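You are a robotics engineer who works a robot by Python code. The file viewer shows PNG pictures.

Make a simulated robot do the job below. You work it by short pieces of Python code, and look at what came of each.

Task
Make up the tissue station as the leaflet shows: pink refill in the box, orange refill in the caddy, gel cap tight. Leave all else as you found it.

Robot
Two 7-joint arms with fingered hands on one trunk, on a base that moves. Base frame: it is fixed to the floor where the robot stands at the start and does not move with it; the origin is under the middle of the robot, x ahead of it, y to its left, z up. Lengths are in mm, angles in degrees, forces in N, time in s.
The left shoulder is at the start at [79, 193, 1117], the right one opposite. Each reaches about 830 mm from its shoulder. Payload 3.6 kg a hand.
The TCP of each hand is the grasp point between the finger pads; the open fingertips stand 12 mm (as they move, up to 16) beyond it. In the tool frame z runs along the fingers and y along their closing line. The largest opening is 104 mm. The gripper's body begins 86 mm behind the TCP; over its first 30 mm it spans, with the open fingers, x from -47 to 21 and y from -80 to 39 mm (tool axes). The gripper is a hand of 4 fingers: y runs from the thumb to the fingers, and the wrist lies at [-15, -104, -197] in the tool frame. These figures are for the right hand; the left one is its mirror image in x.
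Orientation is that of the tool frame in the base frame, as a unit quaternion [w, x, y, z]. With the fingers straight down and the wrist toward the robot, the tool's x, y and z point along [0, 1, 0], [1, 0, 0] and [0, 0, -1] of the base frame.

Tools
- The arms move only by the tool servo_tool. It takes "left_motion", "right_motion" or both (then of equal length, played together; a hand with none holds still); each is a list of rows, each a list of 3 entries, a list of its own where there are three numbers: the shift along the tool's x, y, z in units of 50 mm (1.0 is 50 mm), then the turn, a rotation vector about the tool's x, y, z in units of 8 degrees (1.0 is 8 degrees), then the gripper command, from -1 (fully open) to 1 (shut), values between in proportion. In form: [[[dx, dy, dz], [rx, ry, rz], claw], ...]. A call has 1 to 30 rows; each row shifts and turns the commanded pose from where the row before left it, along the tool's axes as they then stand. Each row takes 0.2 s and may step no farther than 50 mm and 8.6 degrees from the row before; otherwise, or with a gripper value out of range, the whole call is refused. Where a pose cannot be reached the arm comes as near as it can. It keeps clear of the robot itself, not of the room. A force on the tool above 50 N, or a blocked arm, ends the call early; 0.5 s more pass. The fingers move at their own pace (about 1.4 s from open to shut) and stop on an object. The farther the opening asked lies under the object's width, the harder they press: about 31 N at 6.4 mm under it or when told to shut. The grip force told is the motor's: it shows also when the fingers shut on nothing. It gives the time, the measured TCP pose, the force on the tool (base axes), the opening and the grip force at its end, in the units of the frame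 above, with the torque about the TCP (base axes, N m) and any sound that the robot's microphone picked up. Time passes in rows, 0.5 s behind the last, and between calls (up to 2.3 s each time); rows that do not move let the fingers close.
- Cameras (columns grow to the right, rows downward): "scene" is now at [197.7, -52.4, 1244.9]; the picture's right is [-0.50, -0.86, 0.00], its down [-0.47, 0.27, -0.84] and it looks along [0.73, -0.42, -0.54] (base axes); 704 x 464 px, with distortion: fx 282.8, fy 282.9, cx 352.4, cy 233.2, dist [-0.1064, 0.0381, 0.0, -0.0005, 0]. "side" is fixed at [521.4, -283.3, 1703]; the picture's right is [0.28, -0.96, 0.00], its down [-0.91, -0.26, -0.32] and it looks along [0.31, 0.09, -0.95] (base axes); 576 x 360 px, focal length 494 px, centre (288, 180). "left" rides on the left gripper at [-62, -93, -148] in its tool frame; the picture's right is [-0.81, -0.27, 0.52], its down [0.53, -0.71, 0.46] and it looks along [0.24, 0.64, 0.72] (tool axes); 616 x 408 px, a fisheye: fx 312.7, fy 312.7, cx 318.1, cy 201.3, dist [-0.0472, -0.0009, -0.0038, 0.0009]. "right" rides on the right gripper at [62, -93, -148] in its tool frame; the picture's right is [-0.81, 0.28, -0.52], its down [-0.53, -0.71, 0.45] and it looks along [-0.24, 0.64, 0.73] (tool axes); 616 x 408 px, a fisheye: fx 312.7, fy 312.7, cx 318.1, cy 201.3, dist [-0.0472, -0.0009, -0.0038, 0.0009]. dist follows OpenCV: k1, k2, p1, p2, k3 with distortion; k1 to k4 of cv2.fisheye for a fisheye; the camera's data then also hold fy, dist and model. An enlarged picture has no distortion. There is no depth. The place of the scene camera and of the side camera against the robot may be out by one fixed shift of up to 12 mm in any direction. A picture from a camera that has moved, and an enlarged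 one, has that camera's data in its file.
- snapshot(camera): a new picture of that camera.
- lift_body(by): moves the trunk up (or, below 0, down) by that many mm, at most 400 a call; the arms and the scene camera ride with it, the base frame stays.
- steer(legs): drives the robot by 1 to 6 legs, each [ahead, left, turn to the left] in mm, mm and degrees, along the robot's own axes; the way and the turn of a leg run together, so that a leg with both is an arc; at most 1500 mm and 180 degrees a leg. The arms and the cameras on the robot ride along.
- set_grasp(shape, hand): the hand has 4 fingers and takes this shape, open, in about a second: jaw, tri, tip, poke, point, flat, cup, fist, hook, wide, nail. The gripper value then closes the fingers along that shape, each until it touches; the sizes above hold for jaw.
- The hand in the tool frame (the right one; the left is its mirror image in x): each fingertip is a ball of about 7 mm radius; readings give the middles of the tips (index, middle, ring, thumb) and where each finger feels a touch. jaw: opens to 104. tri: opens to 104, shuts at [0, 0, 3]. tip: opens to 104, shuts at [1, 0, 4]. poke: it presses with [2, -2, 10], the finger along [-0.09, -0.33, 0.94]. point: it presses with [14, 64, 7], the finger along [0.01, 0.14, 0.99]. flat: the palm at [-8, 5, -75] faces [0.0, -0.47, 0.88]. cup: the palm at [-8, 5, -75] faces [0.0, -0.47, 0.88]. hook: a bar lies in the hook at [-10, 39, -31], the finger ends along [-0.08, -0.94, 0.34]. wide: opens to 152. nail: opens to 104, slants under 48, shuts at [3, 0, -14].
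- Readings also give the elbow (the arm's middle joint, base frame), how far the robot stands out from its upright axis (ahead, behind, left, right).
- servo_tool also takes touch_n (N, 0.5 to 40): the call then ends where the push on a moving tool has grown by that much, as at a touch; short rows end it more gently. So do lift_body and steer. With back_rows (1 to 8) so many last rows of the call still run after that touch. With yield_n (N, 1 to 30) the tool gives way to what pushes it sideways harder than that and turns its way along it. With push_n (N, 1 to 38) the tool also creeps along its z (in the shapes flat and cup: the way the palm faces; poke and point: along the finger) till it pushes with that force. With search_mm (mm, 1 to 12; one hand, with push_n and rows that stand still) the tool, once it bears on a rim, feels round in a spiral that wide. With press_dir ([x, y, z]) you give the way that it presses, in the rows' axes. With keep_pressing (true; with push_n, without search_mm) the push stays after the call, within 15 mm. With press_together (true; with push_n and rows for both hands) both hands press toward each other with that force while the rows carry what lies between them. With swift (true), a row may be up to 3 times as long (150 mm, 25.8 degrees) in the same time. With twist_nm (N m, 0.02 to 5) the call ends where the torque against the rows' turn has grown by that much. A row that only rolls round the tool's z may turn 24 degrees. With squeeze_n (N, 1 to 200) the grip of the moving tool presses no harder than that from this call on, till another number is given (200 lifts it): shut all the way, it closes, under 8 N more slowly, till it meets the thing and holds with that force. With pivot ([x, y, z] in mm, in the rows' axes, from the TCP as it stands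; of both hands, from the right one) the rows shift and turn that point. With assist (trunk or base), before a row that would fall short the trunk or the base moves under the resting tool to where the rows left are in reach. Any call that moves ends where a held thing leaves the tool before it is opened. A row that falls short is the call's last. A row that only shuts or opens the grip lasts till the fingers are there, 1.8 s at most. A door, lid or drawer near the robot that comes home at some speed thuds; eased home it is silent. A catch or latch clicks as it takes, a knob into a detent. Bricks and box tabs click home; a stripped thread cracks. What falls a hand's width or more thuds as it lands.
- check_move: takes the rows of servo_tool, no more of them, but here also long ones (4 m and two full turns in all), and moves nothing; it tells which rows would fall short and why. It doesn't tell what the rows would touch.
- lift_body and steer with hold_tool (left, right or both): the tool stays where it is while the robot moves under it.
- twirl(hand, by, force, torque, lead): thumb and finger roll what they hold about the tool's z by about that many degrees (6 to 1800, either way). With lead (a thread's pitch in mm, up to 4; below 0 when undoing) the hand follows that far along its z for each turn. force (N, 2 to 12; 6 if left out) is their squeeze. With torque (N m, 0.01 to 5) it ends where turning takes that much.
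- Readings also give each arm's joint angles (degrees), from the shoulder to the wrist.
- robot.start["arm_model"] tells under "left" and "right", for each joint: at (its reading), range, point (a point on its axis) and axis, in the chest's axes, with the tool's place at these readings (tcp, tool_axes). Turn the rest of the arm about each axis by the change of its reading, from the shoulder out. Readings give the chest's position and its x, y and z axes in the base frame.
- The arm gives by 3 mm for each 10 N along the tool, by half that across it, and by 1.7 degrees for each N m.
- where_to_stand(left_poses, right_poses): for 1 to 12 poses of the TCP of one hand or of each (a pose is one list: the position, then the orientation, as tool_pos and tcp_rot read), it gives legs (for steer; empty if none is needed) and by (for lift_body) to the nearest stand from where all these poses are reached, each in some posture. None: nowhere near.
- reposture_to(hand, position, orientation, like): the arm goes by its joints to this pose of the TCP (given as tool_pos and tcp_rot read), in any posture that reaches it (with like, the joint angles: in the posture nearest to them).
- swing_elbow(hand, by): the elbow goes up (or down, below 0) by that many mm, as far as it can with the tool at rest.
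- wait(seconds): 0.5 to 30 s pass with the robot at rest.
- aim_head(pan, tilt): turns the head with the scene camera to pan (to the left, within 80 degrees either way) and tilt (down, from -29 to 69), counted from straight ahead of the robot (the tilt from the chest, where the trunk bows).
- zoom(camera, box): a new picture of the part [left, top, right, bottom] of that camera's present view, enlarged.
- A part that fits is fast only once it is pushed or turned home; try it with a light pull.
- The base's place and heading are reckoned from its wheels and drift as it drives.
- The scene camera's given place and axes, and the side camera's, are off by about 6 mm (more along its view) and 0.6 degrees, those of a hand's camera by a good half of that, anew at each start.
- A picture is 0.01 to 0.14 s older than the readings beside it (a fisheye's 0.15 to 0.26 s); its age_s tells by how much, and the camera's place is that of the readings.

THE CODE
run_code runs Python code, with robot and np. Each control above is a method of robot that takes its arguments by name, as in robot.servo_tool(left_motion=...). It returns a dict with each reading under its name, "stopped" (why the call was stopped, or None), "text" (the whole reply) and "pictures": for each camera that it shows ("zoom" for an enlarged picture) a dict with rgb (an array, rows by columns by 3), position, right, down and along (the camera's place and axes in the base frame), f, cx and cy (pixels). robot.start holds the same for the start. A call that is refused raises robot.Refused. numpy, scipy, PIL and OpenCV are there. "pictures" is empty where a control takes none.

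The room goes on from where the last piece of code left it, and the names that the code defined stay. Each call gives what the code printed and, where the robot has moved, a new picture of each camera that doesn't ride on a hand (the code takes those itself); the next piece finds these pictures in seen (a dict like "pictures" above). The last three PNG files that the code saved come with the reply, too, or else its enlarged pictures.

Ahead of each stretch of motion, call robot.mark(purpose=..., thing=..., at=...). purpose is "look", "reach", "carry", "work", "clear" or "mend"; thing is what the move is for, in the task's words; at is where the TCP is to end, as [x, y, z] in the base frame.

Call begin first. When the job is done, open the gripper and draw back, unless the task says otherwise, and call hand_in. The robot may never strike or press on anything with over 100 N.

Request:
begin()

```text
The code runs in /workdir/runs/start0.
t: 0.0
left_tool_pos: [581.7, -4.9, 896.1]
left_tcp_rot: [0.0, 0.708, 0.707, -0.001]
left_ft_force: [0.6, 0.1, 1.1]
left_moment: [0.01, 0.01, 0.05]
left_width: 103.8
left_grasp_force: 0.0
left_shape: jaw
left_fingertips: [[-5.9, 58.4, 3.8], [10.8, 58.9, 5.0], [28.6, 60.7, -0.2], [0.3, -59.5, 0.9]]
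left_joint angles: [80.6, 4.1, -39.9, 97.9, 11.1, -104.3, 41.6]
left_elbow: [327.1, 198.5, 926.8]
right_tool_pos: [339.8, -455.1, 957.7]
right_tcp_rot: [0.0, 0.707, 0.707, 0.0]
right_ft_force: [0.0, -0.5, 0.0]
right_moment: [-0.01, 0.02, -0.01]
right_width: 103.5
right_grasp_force: 0.1
right_shape: jaw
right_fingertips: [[5.3, 58.6, 2.7], [-11.2, 58.5, 4.0], [-28.2, 59.0, 0.0], [-1.1, -59.8, 2.2]]
right_joint angles: [41.3, 146.7, -54.6, 127.1, 26.1, 12.3, 93.5]
right_elbow: [53.8, -382.6, 1364.0]
trunk travel left (down, up): [-349.0, 187.0]
robot x, y, heading: [-1.8, 2.0, 0.1]
stands out: [658.0, 274.0, 262.0, 523.0]
chest position: [61.5, 0.2, 1128.0]
chest axes: [[0.8512, 0.0, -0.5249], [0.0, 1.0, 0.0], [0.5249, 0.0, 0.8512]]
head pan, tilt: [-30.2, 32.7]
at 0 s; pictures: scene, side
```

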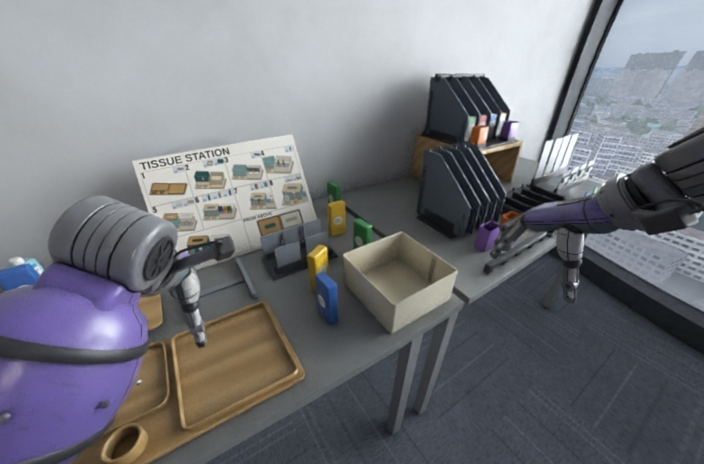

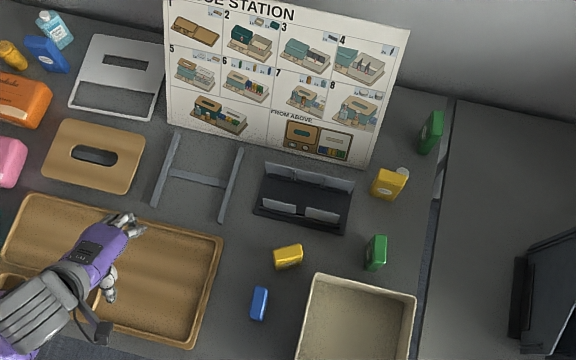

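```python
from PIL import Image
import json
print(robot.start.keys())
print(robot.start['pictures'].keys())
def save(p,name,scale=1):
    im=Image.fromarray(p['rgb'] if isinstance(p,dict) else p)
    if scale!=1: im=im.resize((int(im.width*scale),int(im.height*scale)),Image.LANCZOS)
    im.save(name)
r=robot.zoom(camera='side',box=[155,0,415,170]); print(r['text']); 
p=r['pictures']['zoom']; print(p['rgb'].shape,{k:v for k,v in p.items() if k!='rgb'}); save(p,'z1.png')
r=robot.zoom(camera='scene',box=[125,125,325,275]); save(r['pictures']['zoom'],'z2.png')
print(robot.start['arm_model'])
```

```text
dict_keys(['stopped', 'text', 't', 'left_tool_pos', 'left_tcp_rot', 'left_ft_force', 'left_moment', 'left_width', 'left_grasp_force', 'left_shape', 'left_fingertips', 'left_joint angles', 'left_elbow', 'right_tool_pos', 'right_tcp_rot', 'right_ft_force', 'right_moment', 'right_width', 'right_grasp_force', 'right_shape', 'right_fingertips', 'right_joint angles', 'right_elbow', 'trunk travel left (down, up)', 'robot x, y, heading', 'stands out', 'chest position', 'chest axes', 'head pan, tilt', 'pictures', 'arm_model'])
dict_keys(['scene', 'right', 'left', 'side'])
2.12 times; it has an f, cx and cy of its own
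(360, 576, 3) {'position': array([ 521.4, -283.3, 1703. ]), 'right': array([ 0.2752, -0.9614,  0.    ]), 'down': array([-0.9114, -0.2609, -0.3183]), 'along': array([ 0.306 ,  0.0876, -0.948 ]), 'f': 1047.3, 'cx': 294.4, 'cy': 381.2, 'age_s': 0.075}
{'left': {'at': [80.56, 4.15, -39.86, 97.92, 11.08, -104.27, 41.57], 'range': [[-66.0, 170.0], [-23.0, 147.0], [-147.0, 147.0], [2.0, 144.0], [-164.0, 164.0], [-115.0, 115.0], [-172.0, 172.0]], 'point': [[20.0, 124.6, 0.0], [20.0, 192.6, 0.0], [112.1, 199.4, -15.3], [332.0, 196.5, -29.2], [364.3, 136.8, 39.6], [371.0, 10.8, 189.4], [422.2, 10.9, 169.4]], 'axis': [[0.0, -1.0, 0.0], [0.164, 0.0, 0.9865], [-0.9839, -0.0723, 0.1636], [-0.0503, -0.7656, -0.6413], [-0.0344, 0.6431, -0.765], [-0.2413, -0.7482, -0.6181], [-0.9314, -0.0002, 0.3639]], 'slides': [False, False, False, False, False, False, False], 'tcp': [563.4, -4.1, 76.4], 'tool_axes': [[-0.0003, 1.0, 0.0], [0.8512, 0.0003, 0.5249], [0.5249, 0.0001, -0.8512]]}, 'right': {'at': [41.27, 146.67, -54.63, 127.08, 26.1, 12.26, 93.52], 'range': [[-66.0, 170.0], [-23.0, 147.0], [-147.0, 147.0], [2.0, 144.0], [-164.0, 164.0], [-115.0, 115.0], [-172.0, 172.0]], 'point': [[20.0, -124.6, 0.0], [20.0, -192.6, 0.0], [-31.6, -244.0, 58.8], [-130.7, -383.9, 197.2], [-46.3, -428.2, 181.1], [132.9, -469.8, 114.0], [184.2, -469.8, 94.0]], 'axis': [[0.0, -1.0, 0.0], [-0.7516, 0.0, -0.6597], [-0.5512, -0.5494, 0.628], [0.4031, 0.4836, 0.7769], [0.9152, -0.2123, -0.3426], [0.3623, 0.0608, 0.9301], [0.9318, -0.0003, -0.363]], 'slides': [False, False, False, False, False, False, False], 'tcp': [325.5, -454.9, 1.1], 'tool_axes': [[0.0005, 1.0, 0.0004], [0.8507, -0.0006, 0.5257], [0.5257, 0.0001, -0.8507]]}}
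at 0 s; pictures: z1.png, z2.png
```

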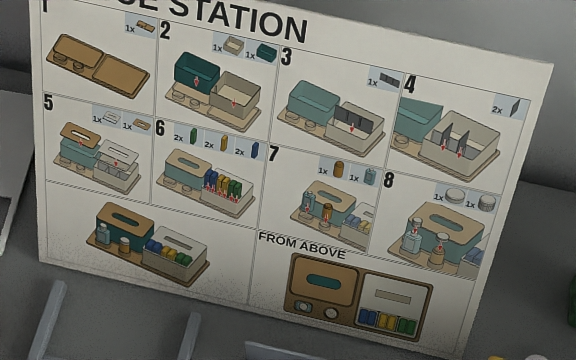

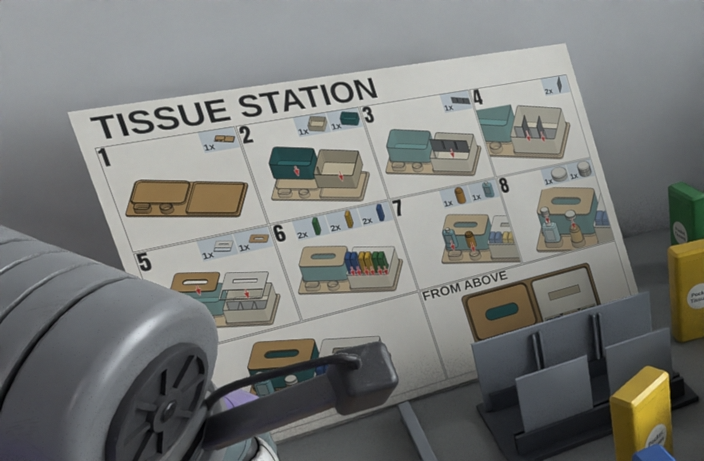

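```python
def zoom(cam,box,name=None,scale=1):
    r=robot.zoom(camera=cam,box=box); p=r['pictures']['zoom']
    if name: save(p,name,scale)
    return p
def mont(ps,name,cols=2,scale=1):
    ims=[p['rgb'] if isinstance(p,dict) else p for p in ps]
    h=max(i.shape[0] for i in ims); w=max(i.shape[1] for i in ims)
    rows=(len(ims)+cols-1)//cols
    M=np.zeros((rows*h,cols*w,3),np.uint8)
    for k,i in enumerate(ims):
        M[(k//cols)*h:(k//cols)*h+i.shape[0],(k%cols)*w:(k%cols)*w+i.shape[1]]=i
    save(M,name,scale)
mont([zoom('side',b) for b in ([165,0,255,56],[215,5,305,61],[270,15,360,71],[320,25,410,81])],'z1.png',scale=1.3)
mont([zoom('side',b) for b in ([160,42,250,98],[210,50,300,106],[265,60,355,116],[315,70,405,126])],'z2.png',scale=1.3)
mont([zoom('side',b) for b in ([175,85,265,141],[272,108,362,164])],'z3.png',cols=1,scale=1.6)
```

```text
at 0 s; pictures: z1.png, z2.png, z3.png
```

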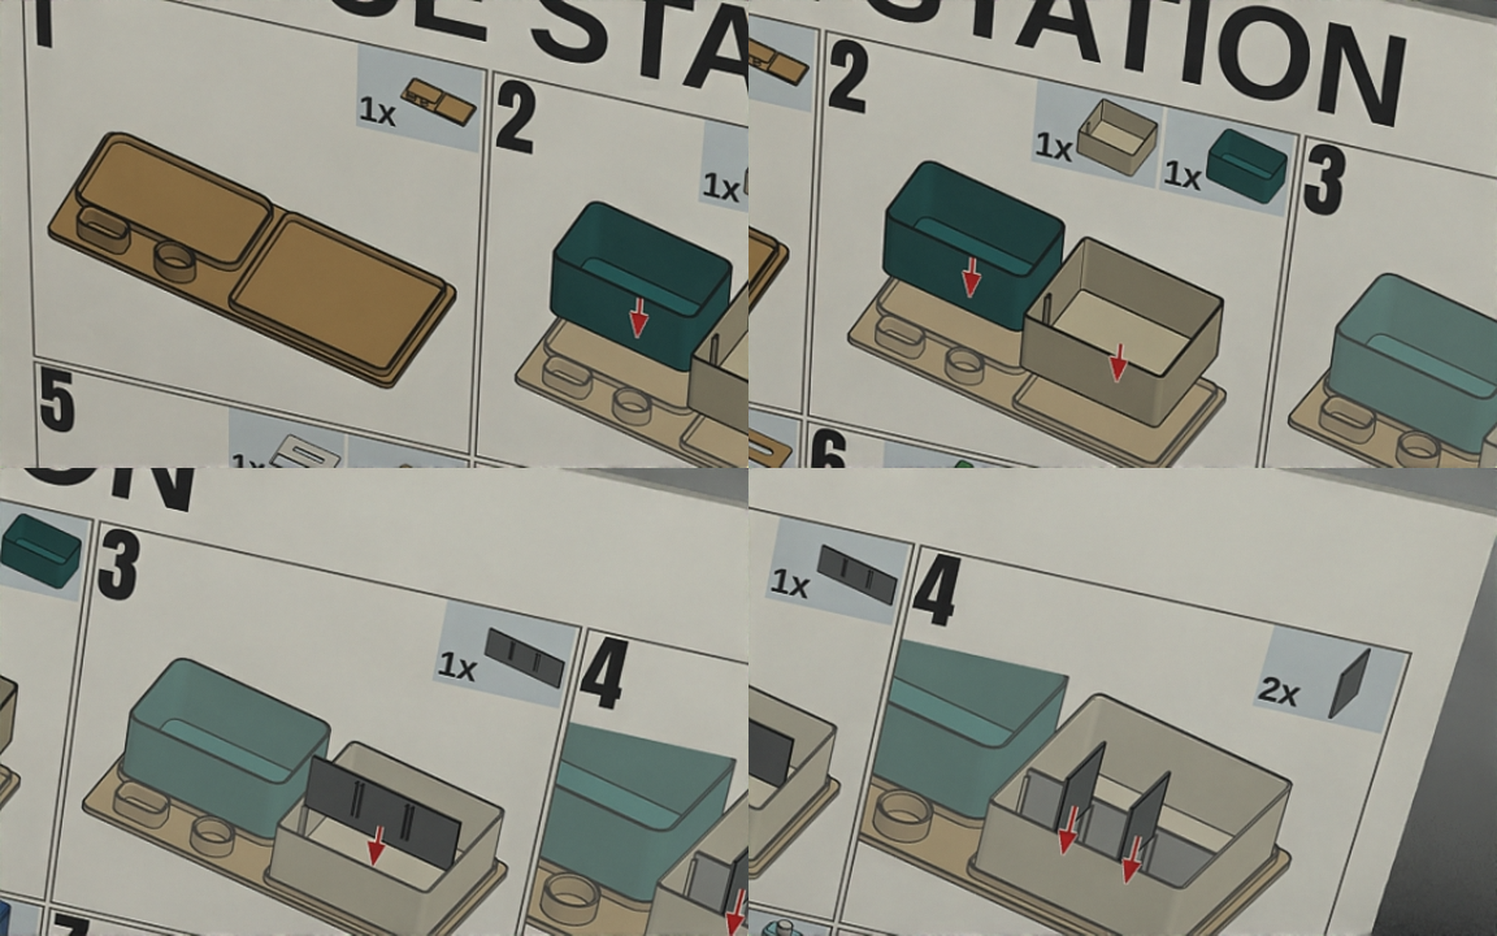

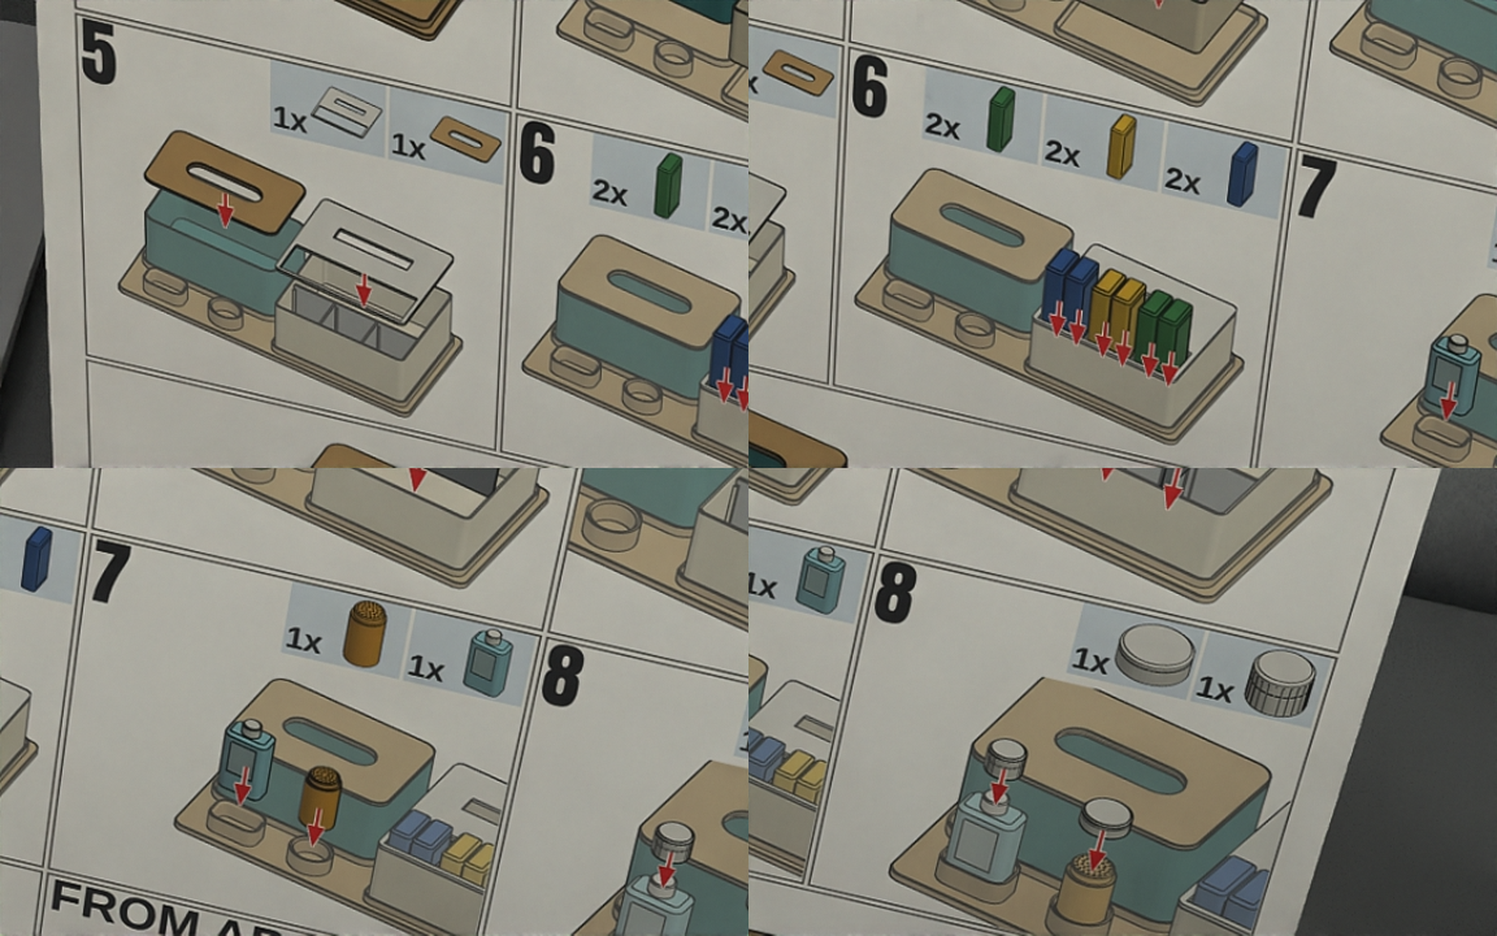

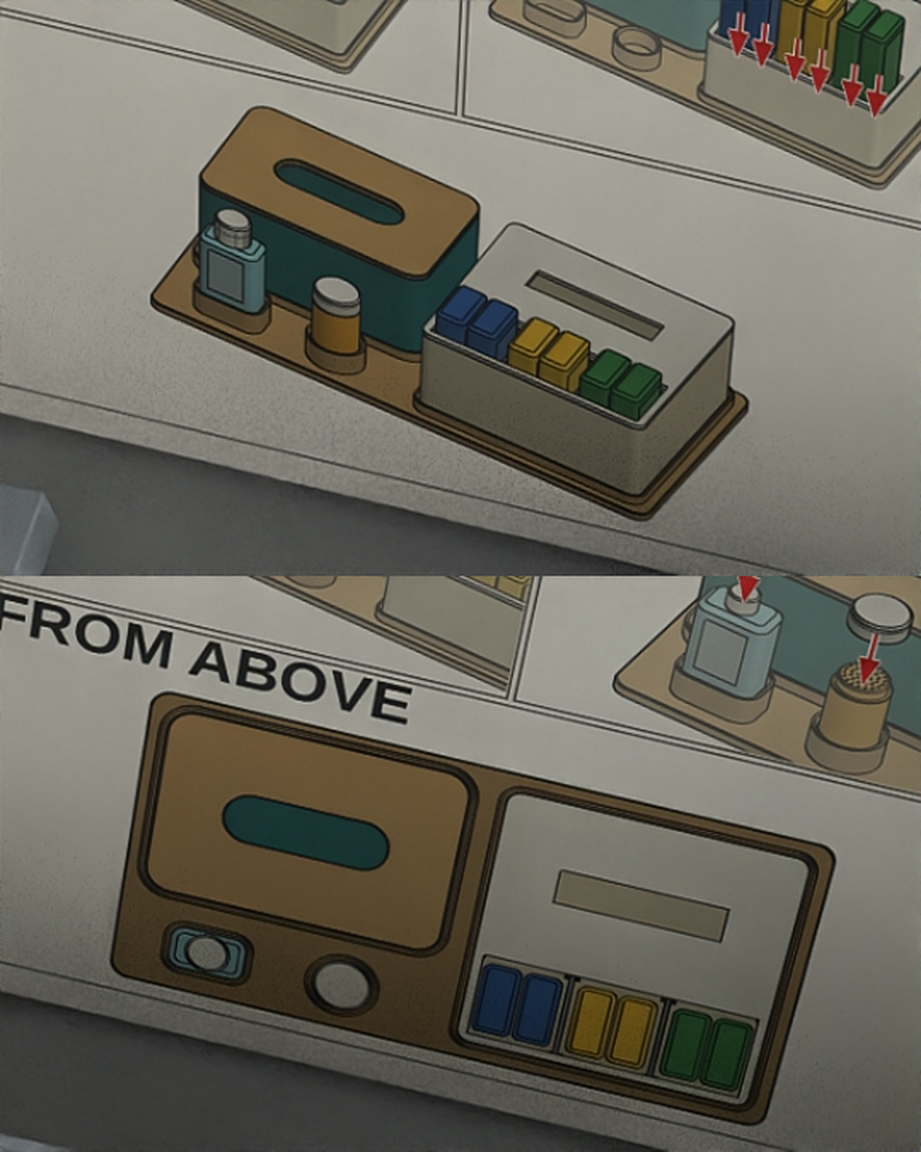

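```python
S=robot.start['pictures']
mont([S['left'],S['right']],'z1.png',scale=1.3)
mont([zoom('side',b) for b in ([0,0,192,120],[0,100,192,220],[0,190,240,340],[230,140,422,260])],'z2.png',scale=1.3)
mont([zoom('side',b) for b in ([240,240,432,360],[340,100,500,200],[240,150,368,230],[220,230,400,330])],'z3.png',scale=1.3)
for k in S: print(k,{a:b for a,b in S[k].items() if a!='rgb'})
```

```text
scene {'position': array([ 197.7,  -52.4, 1244.9]), 'right': array([-0.5029, -0.8643,  0.    ]), 'down': array([-0.4668,  0.2716, -0.8416]), 'along': array([ 0.7274, -0.4233, -0.5401]), 'f': 282.8, 'cx': 352.4, 'cy': 233.2, 'fy': 282.9, 'dist': array([-0.1064,  0.0381,  0.    , -0.0005,  0.    ]), 'model': 'radial', 'age_s': 0.033}
right {'position': array([ 247.8, -393.5, 1104.9]), 'right': array([ 0.2741, -0.8102,  0.5181]), 'down': array([-0.7119, -0.5331, -0.4571]), 'along': array([ 0.6466, -0.2436, -0.7229]), 'f': 312.7, 'cx': 318.1, 'cy': 201.3, 'fy': 312.7, 'dist': array([-0.0472, -0.0009, -0.0038,  0.0009]), 'model': 'fisheye', 'age_s': 0.187}
left {'position': array([ 488.3,  -67.5, 1044.9]), 'right': array([-0.2739, -0.8115, -0.5162]), 'down': array([-0.7146,  0.5309, -0.4554]), 'along': array([ 0.6437,  0.2443, -0.7254]), 'f': 312.7, 'cx': 318.1, 'cy': 201.3, 'fy': 312.7, 'dist': array([-0.0472, -0.0009, -0.0038,  0.0009]), 'model': 'fisheye', 'age_s': 0.24}
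side {'position': array([ 521.4, -283.3, 1703. ]), 'right': array([ 0.2752, -0.9614,  0.    ]), 'down': array([-0.9114, -0.2609, -0.3183]), 'along': array([ 0.306 ,  0.0876, -0.948 ]), 'f': 494.5, 'cx': 288.0, 'cy': 180.0, 'age_s': 0.075}
at 0 s; pictures: z1.png, z2.png, z3.png
```

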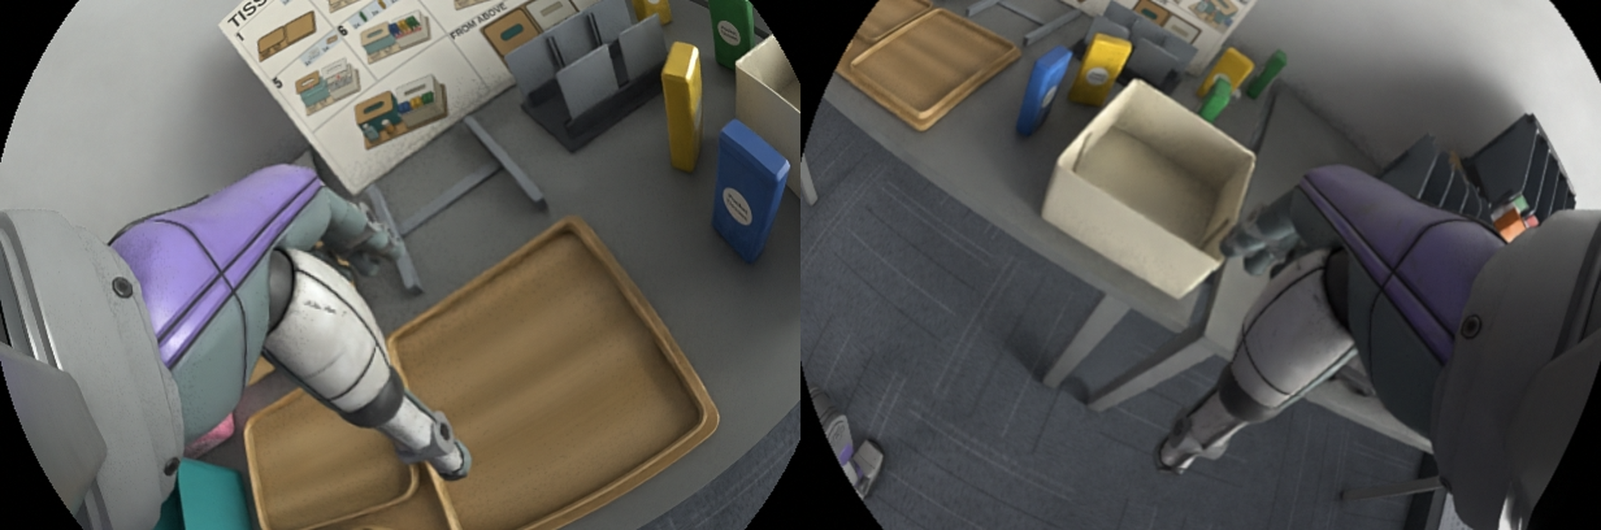

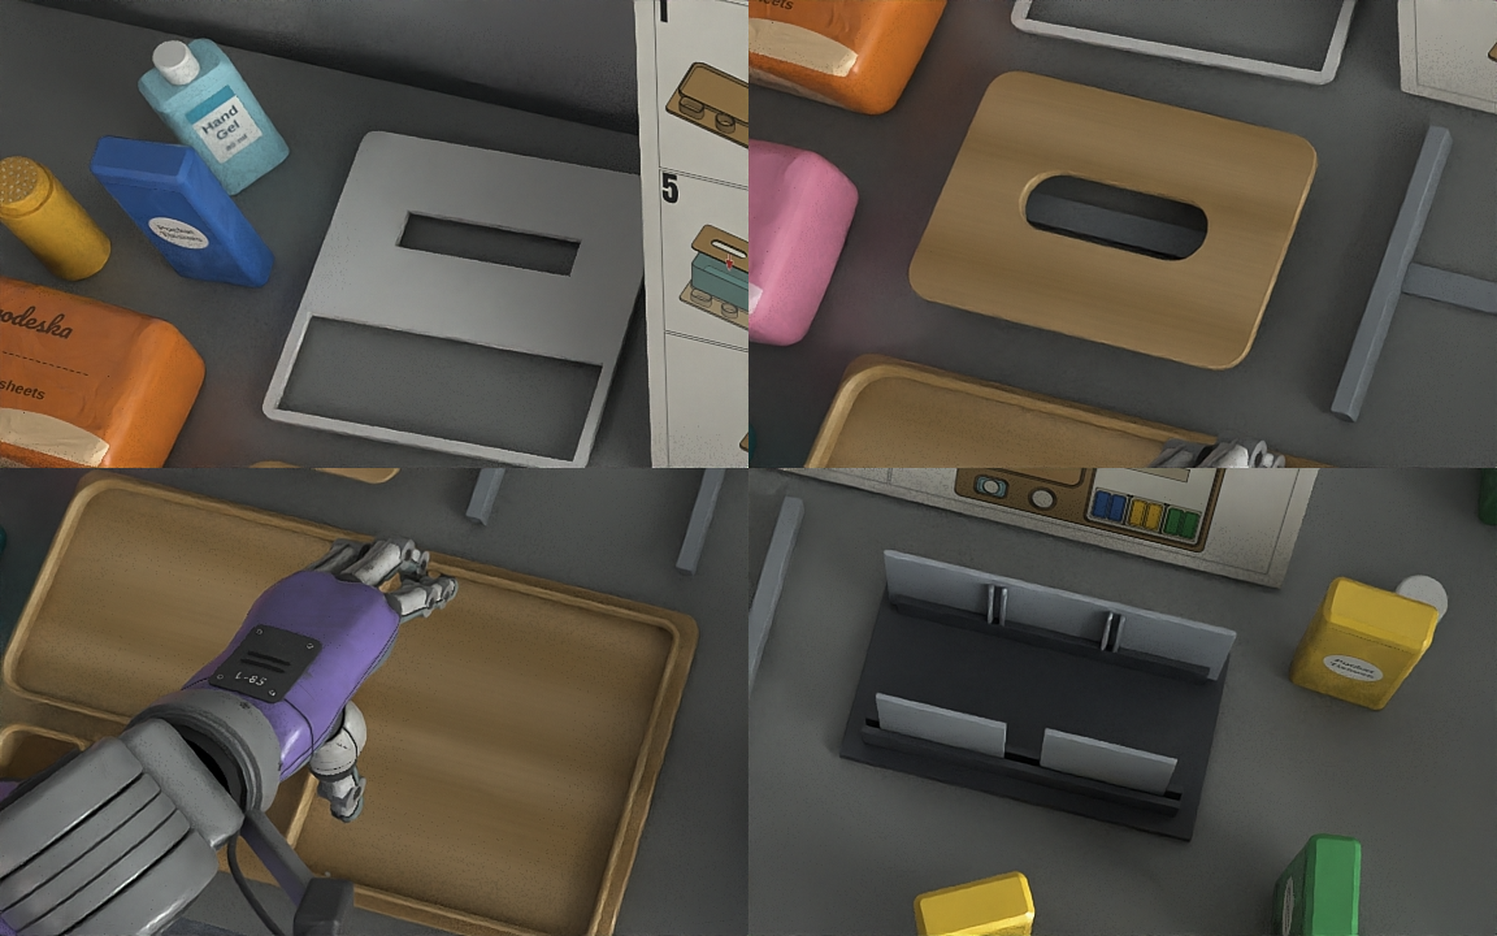

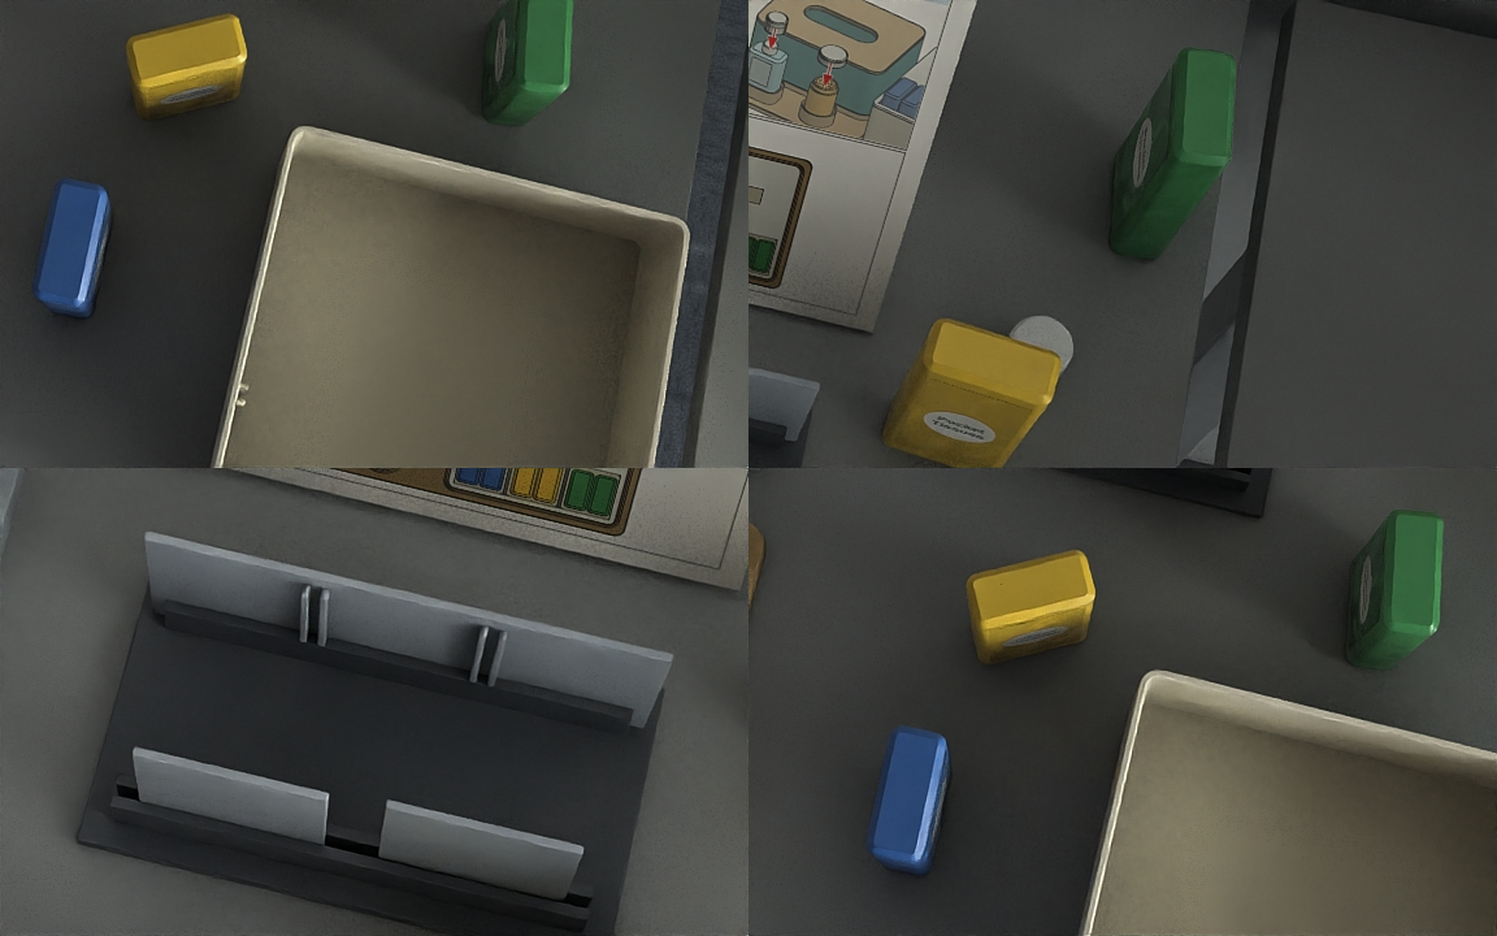

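```python
robot.mark(purpose='look',thing='parts at the left of the desk',at=[581.7,-4.9,896.1])
r=robot.aim_head(pan=25,tilt=35); print(r['text'])
p=robot.snapshot(camera='scene')['pictures']['scene']; save(p,'z1.png',2)
```

```text
t: 1.6
left_tool_pos: [581.7, -4.9, 896.1]
left_tcp_rot: [0.0, 0.708, 0.707, -0.001]
left_ft_force: [0.0, -1.2, 0.3]
left_moment: [-0.02, 0.03, 0.03]
left_width: 103.8
left_grasp_force: 0.1
left_shape: jaw
left_fingertips: [[-5.9, 58.4, 3.8], [10.8, 58.9, 5.0], [28.6, 60.7, -0.2], [0.3, -59.5, 0.9]]
left_joint angles: [80.6, 4.1, -39.9, 97.9, 11.1, -104.3, 41.6]
left_elbow: [327.1, 198.5, 926.8]
right_tool_pos: [339.8, -455.1, 957.7]
right_tcp_rot: [0.0, 0.707, 0.707, 0.0]
right_ft_force: [-0.7, -0.2, -0.4]
right_moment: [-0.02, 0.0, -0.02]
right_width: 103.5
right_grasp_force: 0.0
right_shape: jaw
right_fingertips: [[5.3, 58.6, 2.7], [-11.2, 58.5, 4.0], [-28.2, 59.0, 0.0], [-1.1, -59.8, 2.2]]
right_joint angles: [41.3, 146.7, -54.6, 127.1, 26.1, 12.3, 93.5]
right_elbow: [53.8, -382.6, 1364.0]
trunk travel left (down, up): [-349.0, 187.0]
robot x, y, heading: [-1.8, 2.0, 0.1]
stands out: [658.0, 274.0, 262.0, 523.0]
chest position: [61.5, 0.2, 1128.0]
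chest axes: [[0.8512, 0.0, -0.5249], [0.0, 1.0, 0.0], [0.5249, 0.0, 0.8512]]
head pan, tilt: [25.0, 35.0]
at 2 s; pictures: scene, side, z1.png
```

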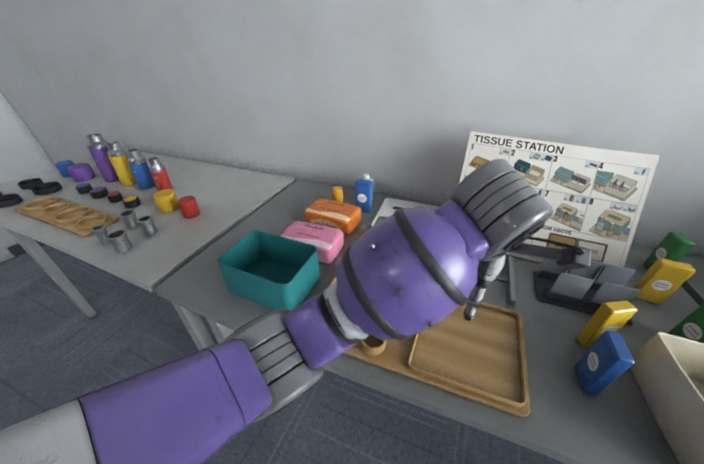

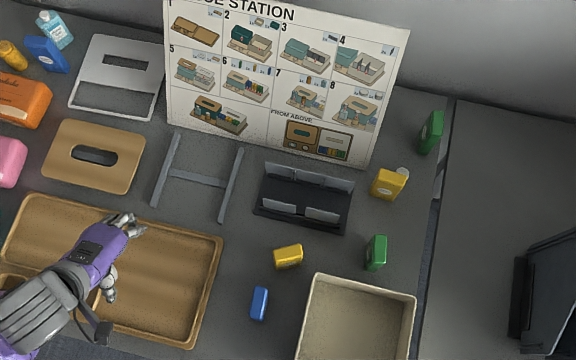

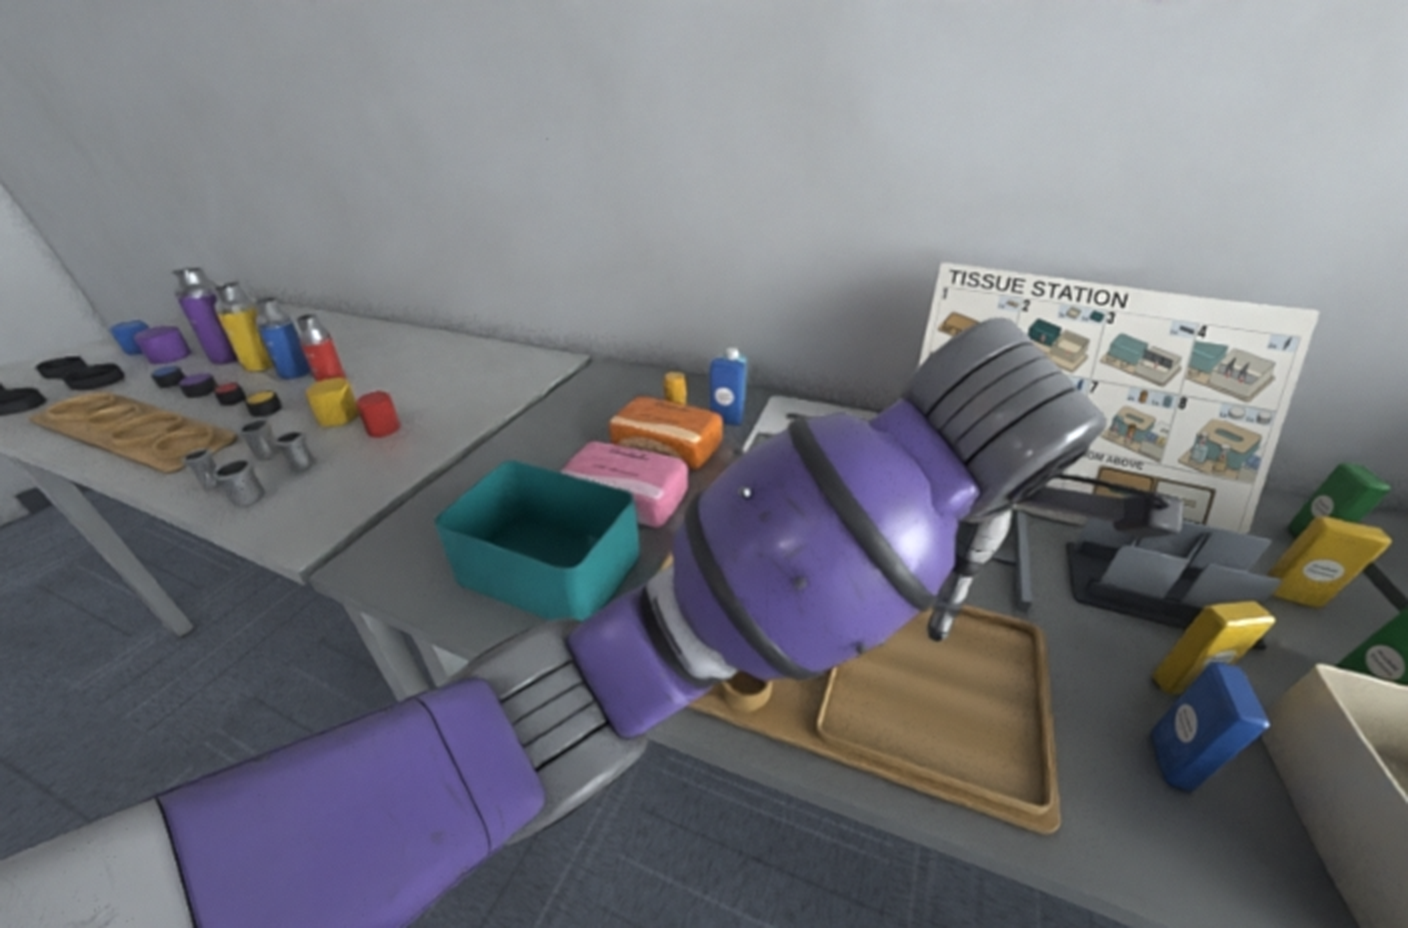

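```python
import cv2
from scipy.spatial.transform import Rotation as Rot
from scipy.optimize import least_squares
from PIL import ImageDraw
np.set_printoptions(precision=1,suppress=True,linewidth=160)
def Kof(p): return np.array([[p['f'],0,p['cx']],[0,p.get('fy',p['f']),p['cy']],[0,0,1.]])
def Rof(p): return np.array([p['right'],p['down'],p['along']],float)
def ray(p,u,v):
    pt=np.array([[[u,v]]],float); m=p.get('model')
    if m=='fisheye': x=cv2.fisheye.undistortPoints(pt,Kof(p),np.array(p['dist'],float))[0,0]
    elif m=='radial': x=cv2.undistortPointsIter(pt,Kof(p),np.array(p['dist'],float),None,None,(3,100,1e-9))[0,0]
    else: x=[(u-p['cx'])/p['f'],(v-p['cy'])/p.get('fy',p['f'])]
    d=Rof(p).T@np.array([x[0],x[1],1.]); return d/np.linalg.norm(d)
def proj(p,X):
    X=np.asarray(X,float); sh=X.shape[:-1]; c=(X.reshape(-1,3)-p['position'])@Rof(p).T
    m=p.get('model')
    if m=='fisheye':
        rr=np.hypot(c[:,0],c[:,1])+1e-12; th=np.arctan2(rr,c[:,2]); k=p['dist']
        td=th*(1+k[0]*th**2+k[1]*th**4+k[2]*th**6+k[3]*th**8); x=c[:,0]/rr*td; y=c[:,1]/rr*td
    else:
        x=c[:,0]/c[:,2]; y=c[:,1]/c[:,2]
        if m=='radial':
            k1,k2,p1,p2,k3=p['dist']; r2=x*x+y*y; f=1+k1*r2+k2*r2**2+k3*r2**3
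            x,y=x*f+2*p1*x*y+p2*(r2+2*x*x), y*f+p1*(r2+2*y*y)+2*p2*x*y
    return np.stack([x*p['f']+p['cx'],y*p.get('fy',p['f'])+p['cy']],-1).reshape(sh+(2,))
def onz(p,u,v,z):
    d=ray(p,u,v); return p['position']+d*(z-p['position'][2])/d[2]
def tri(obs,show=True):
    A=np.zeros((3,3)); b=np.zeros(3); L=[]
    for p,u,v in obs:
        d=ray(p,u,v); M=np.eye(3)-np.outer(d,d); A+=M; b+=M@p['position']; L.append((M,p['position']))
    X=np.linalg.solve(A,b)
    if show: print(X,'res',np.array([np.linalg.norm(M@(X-c)) for M,c in L]))
    return X
def snap(c): return robot.snapshot(camera=c)['pictures'][c]
def ortho(p,z,xr,yr,s=3,grid=20,name=None):
    # top-down picture at height z: up = +x, right = -y
    xs=np.arange(xr[1],xr[0],-1/s); ys=np.arange(yr[1],yr[0],-1/s)
    X=np.stack(np.broadcast_arrays(xs[:,None],ys[None,:],z),-1)
    uv=proj(p,X).astype(np.float32)
    im=Image.fromarray(cv2.remap(p['rgb'],uv[...,0],uv[...,1],cv2.INTER_CUBIC))
    if grid:
        d=ImageDraw.Draw(im,'RGBA')
        for x in range(int(np.ceil(xr[0]/grid))*grid,int(xr[1])+1,grid):
            d.line([(0,(xr[1]-x)*s),(im.width,(xr[1]-x)*s)],fill=(255,255,0,60)); d.text((0,(xr[1]-x)*s),str(x),fill=(255,255,0,255))
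        for y in range(int(np.ceil(yr[0]/grid))*grid,int(yr[1])+1,grid):
            d.line([((yr[1]-y)*s,0),((yr[1]-y)*s,im.height)],fill=(255,255,0,60)); d.text(((yr[1]-y)*s+2,0),str(y),fill=(255,255,0,255))
    if name: im.save(name)
    return np.array(im)
sc1=p; sc0=S['scene']; sd0=S['side']; L0=S['left']; R0=S['right']
zA=zoom('scene',[200,150,420,320],'z1.png',2); 
zB=zoom('scene',[390,240,704,440],'z2.png',2)
print({a:b for a,b in zA.items() if a!='rgb'})
save(sd0,'z3.png',2.5)
```

```text
{'position': array([ 200.6,   43.5, 1240.7]), 'right': array([ 0.4, -0.9,  0. ]), 'down': array([-0.5, -0.2, -0.8]), 'along': array([ 0.7,  0.3, -0.6]), 'f': 738.6, 'cx': 468.8, 'cy': 225.3, 'age_s': 0.032}
at 2 s; pictures: z1.png, z2.png, z3.png
```

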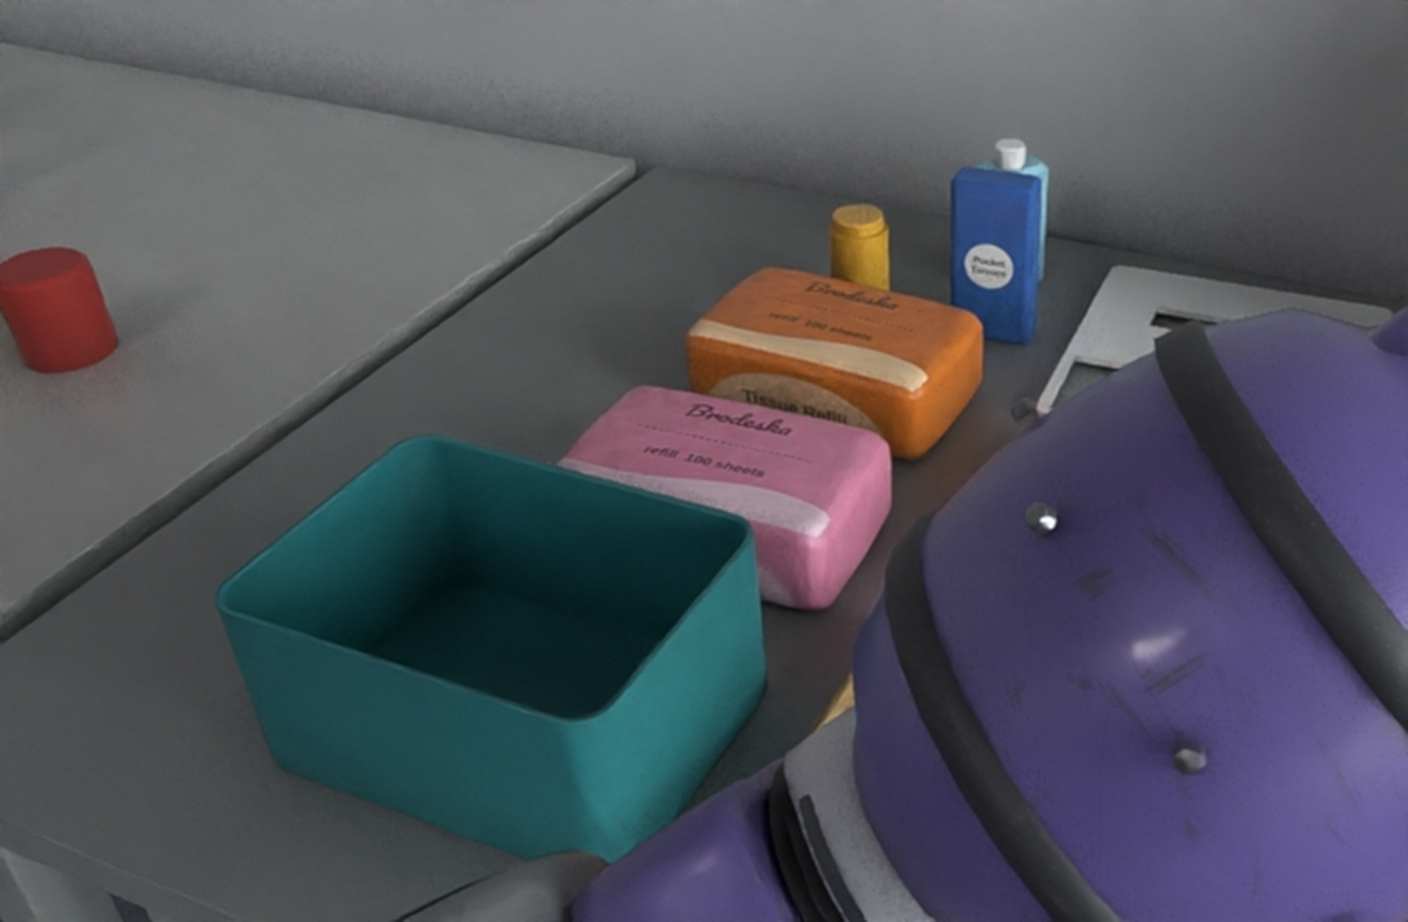

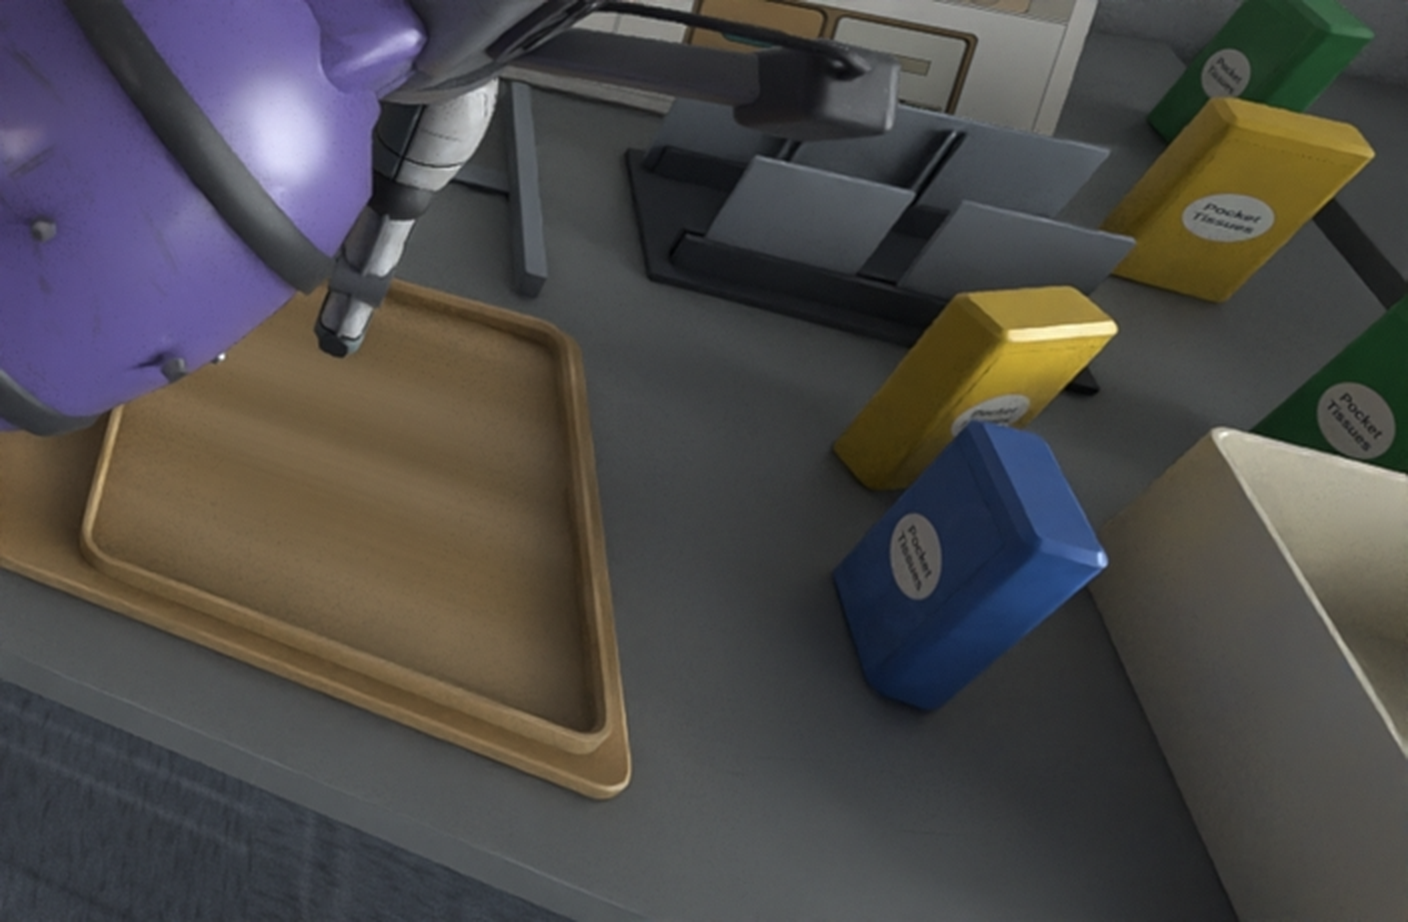

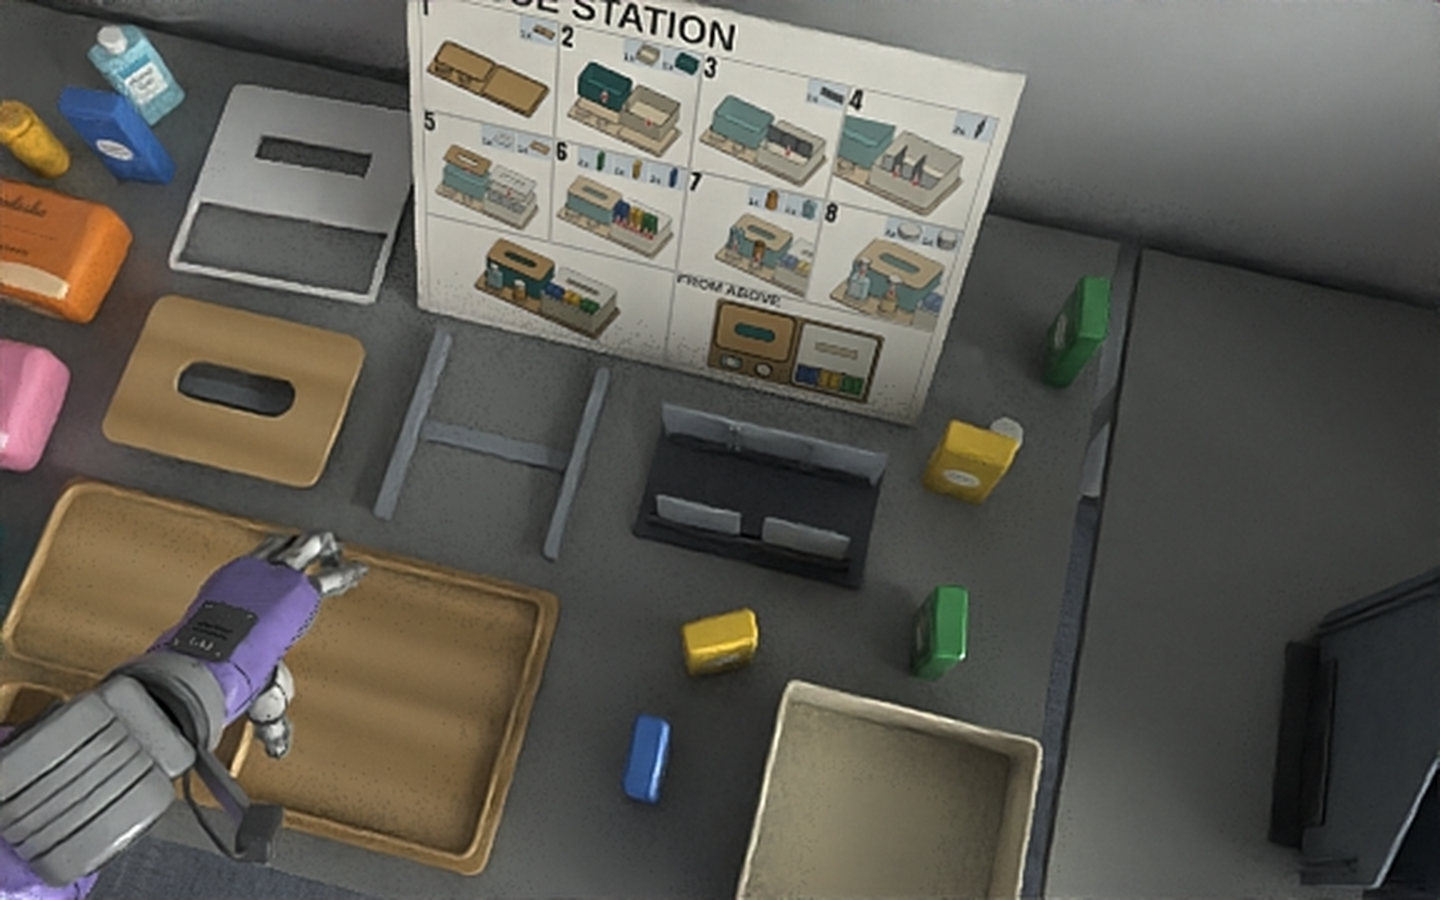

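```python
# tray near right corner (top), rack corner, H rest ends, pack tops
print('rack front-left base'); tri([(sd0,634/2.5,535/2.5),(zB,650/2,277/2)]); tri([(sd0,634/2.5,535/2.5),(L0,572/1.3,151/1.3)])
print('rack front-right base'); tri([(sd0,860/2.5,587/2.5),(zB,1097/2,392/2)])
print('rack back-left base'); tri([(zB,627/2,150/2),(L0,521/1.3,107/1.3)])
print('H right front end bottom'); tri([(sd0,550/2.5,560/2.5),(zB,530/2,295/2),(L0,544/1.3,208/1.3)])
print('long divider top right'); tri([(sd0,886/2.5,455/2.5),(zB,1109/2,149/2)])
print('short1 top left'); tri([(sd0,657/2.5,495/2.5),(zB,757/2,157/2),(L0,556/1.3,71/1.3)])
print('short1 top right'); tri([(sd0,740/2.5,511/2.5),(zB,915/2,192/2),(L0,607/1.3,44/1.3)])
print('short2 top right'); tri([(sd0,851/2.5,537/2.5),(zB,1135/2,239/2)])
print('caddy back-left top'); tri([(sd0,794/2.5,682/2.5),(zB,1217/2,431/2),(R0,(1135-801)/1.3,81/1.3)])
print('tray front right'); tri([(sd0,478/2.5,870/2.5),(zB,620/2,790/2),(L0,717/1.3,422/1.3)])
print('gel neck top'); tri([(sd0,110/2.5,37/2.5),(zA,1010/2,146/2)])
print('pick top'); tri([(sd0,10/2.5,112/2.5),(zA,858/2,214/2)])
print('white cover front left'); tri([(sd0,171/2.5,266/2.5),(zA,1038/2,410/2)])
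print('white cover back left'); tri([(sd0,237/2.5,87/2.5),(zA,1115/2,267/2)])
```

```text
rack front-left base
[ 733.4 -154.7  783.4] res [1. 1.]
[ 735.1 -153.6  775.6] res [1.1 1.1]
rack front-right base
[ 740.8 -331.4  785.2] res [1.6 1.6]
rack back-left base
[ 749.9 -128.7  840.4] res [3.5 3.5]
H right front end bottom
[696.4 -99.6 780.9] res [2.5 1.6 2.1]
long divider top right
[ 820.8 -322.   863.1] res [1.3 1.3]
short1 top left
[ 748.7 -172.7  855.6] res [2.  3.8 4.2]
short1 top right
[ 753.8 -233.4  852.2] res [3.  6.5 6.7]
short2 top right
[ 755.8 -312.5  861.3] res [1.1 1.1]
caddy back-left top
[ 650.4 -306.4  849.6] res [7.2 7.1 8. ]
tray front right
[ 473.8 -123.4  780.3] res [4.4 5.1 5.9]
gel neck top
[990.9 361.3 871.9] res [2.9 2.9]
pick top
[918.1 429.7 844.1] res [2.8 2.8]
white cover front left
[847.1 282.3 786.3] res [2. 2.]
white cover back left
[1021.4  298.   788. ] res [2.8 2.8]
at 2 s; pictures: none, as the robot has not moved
```

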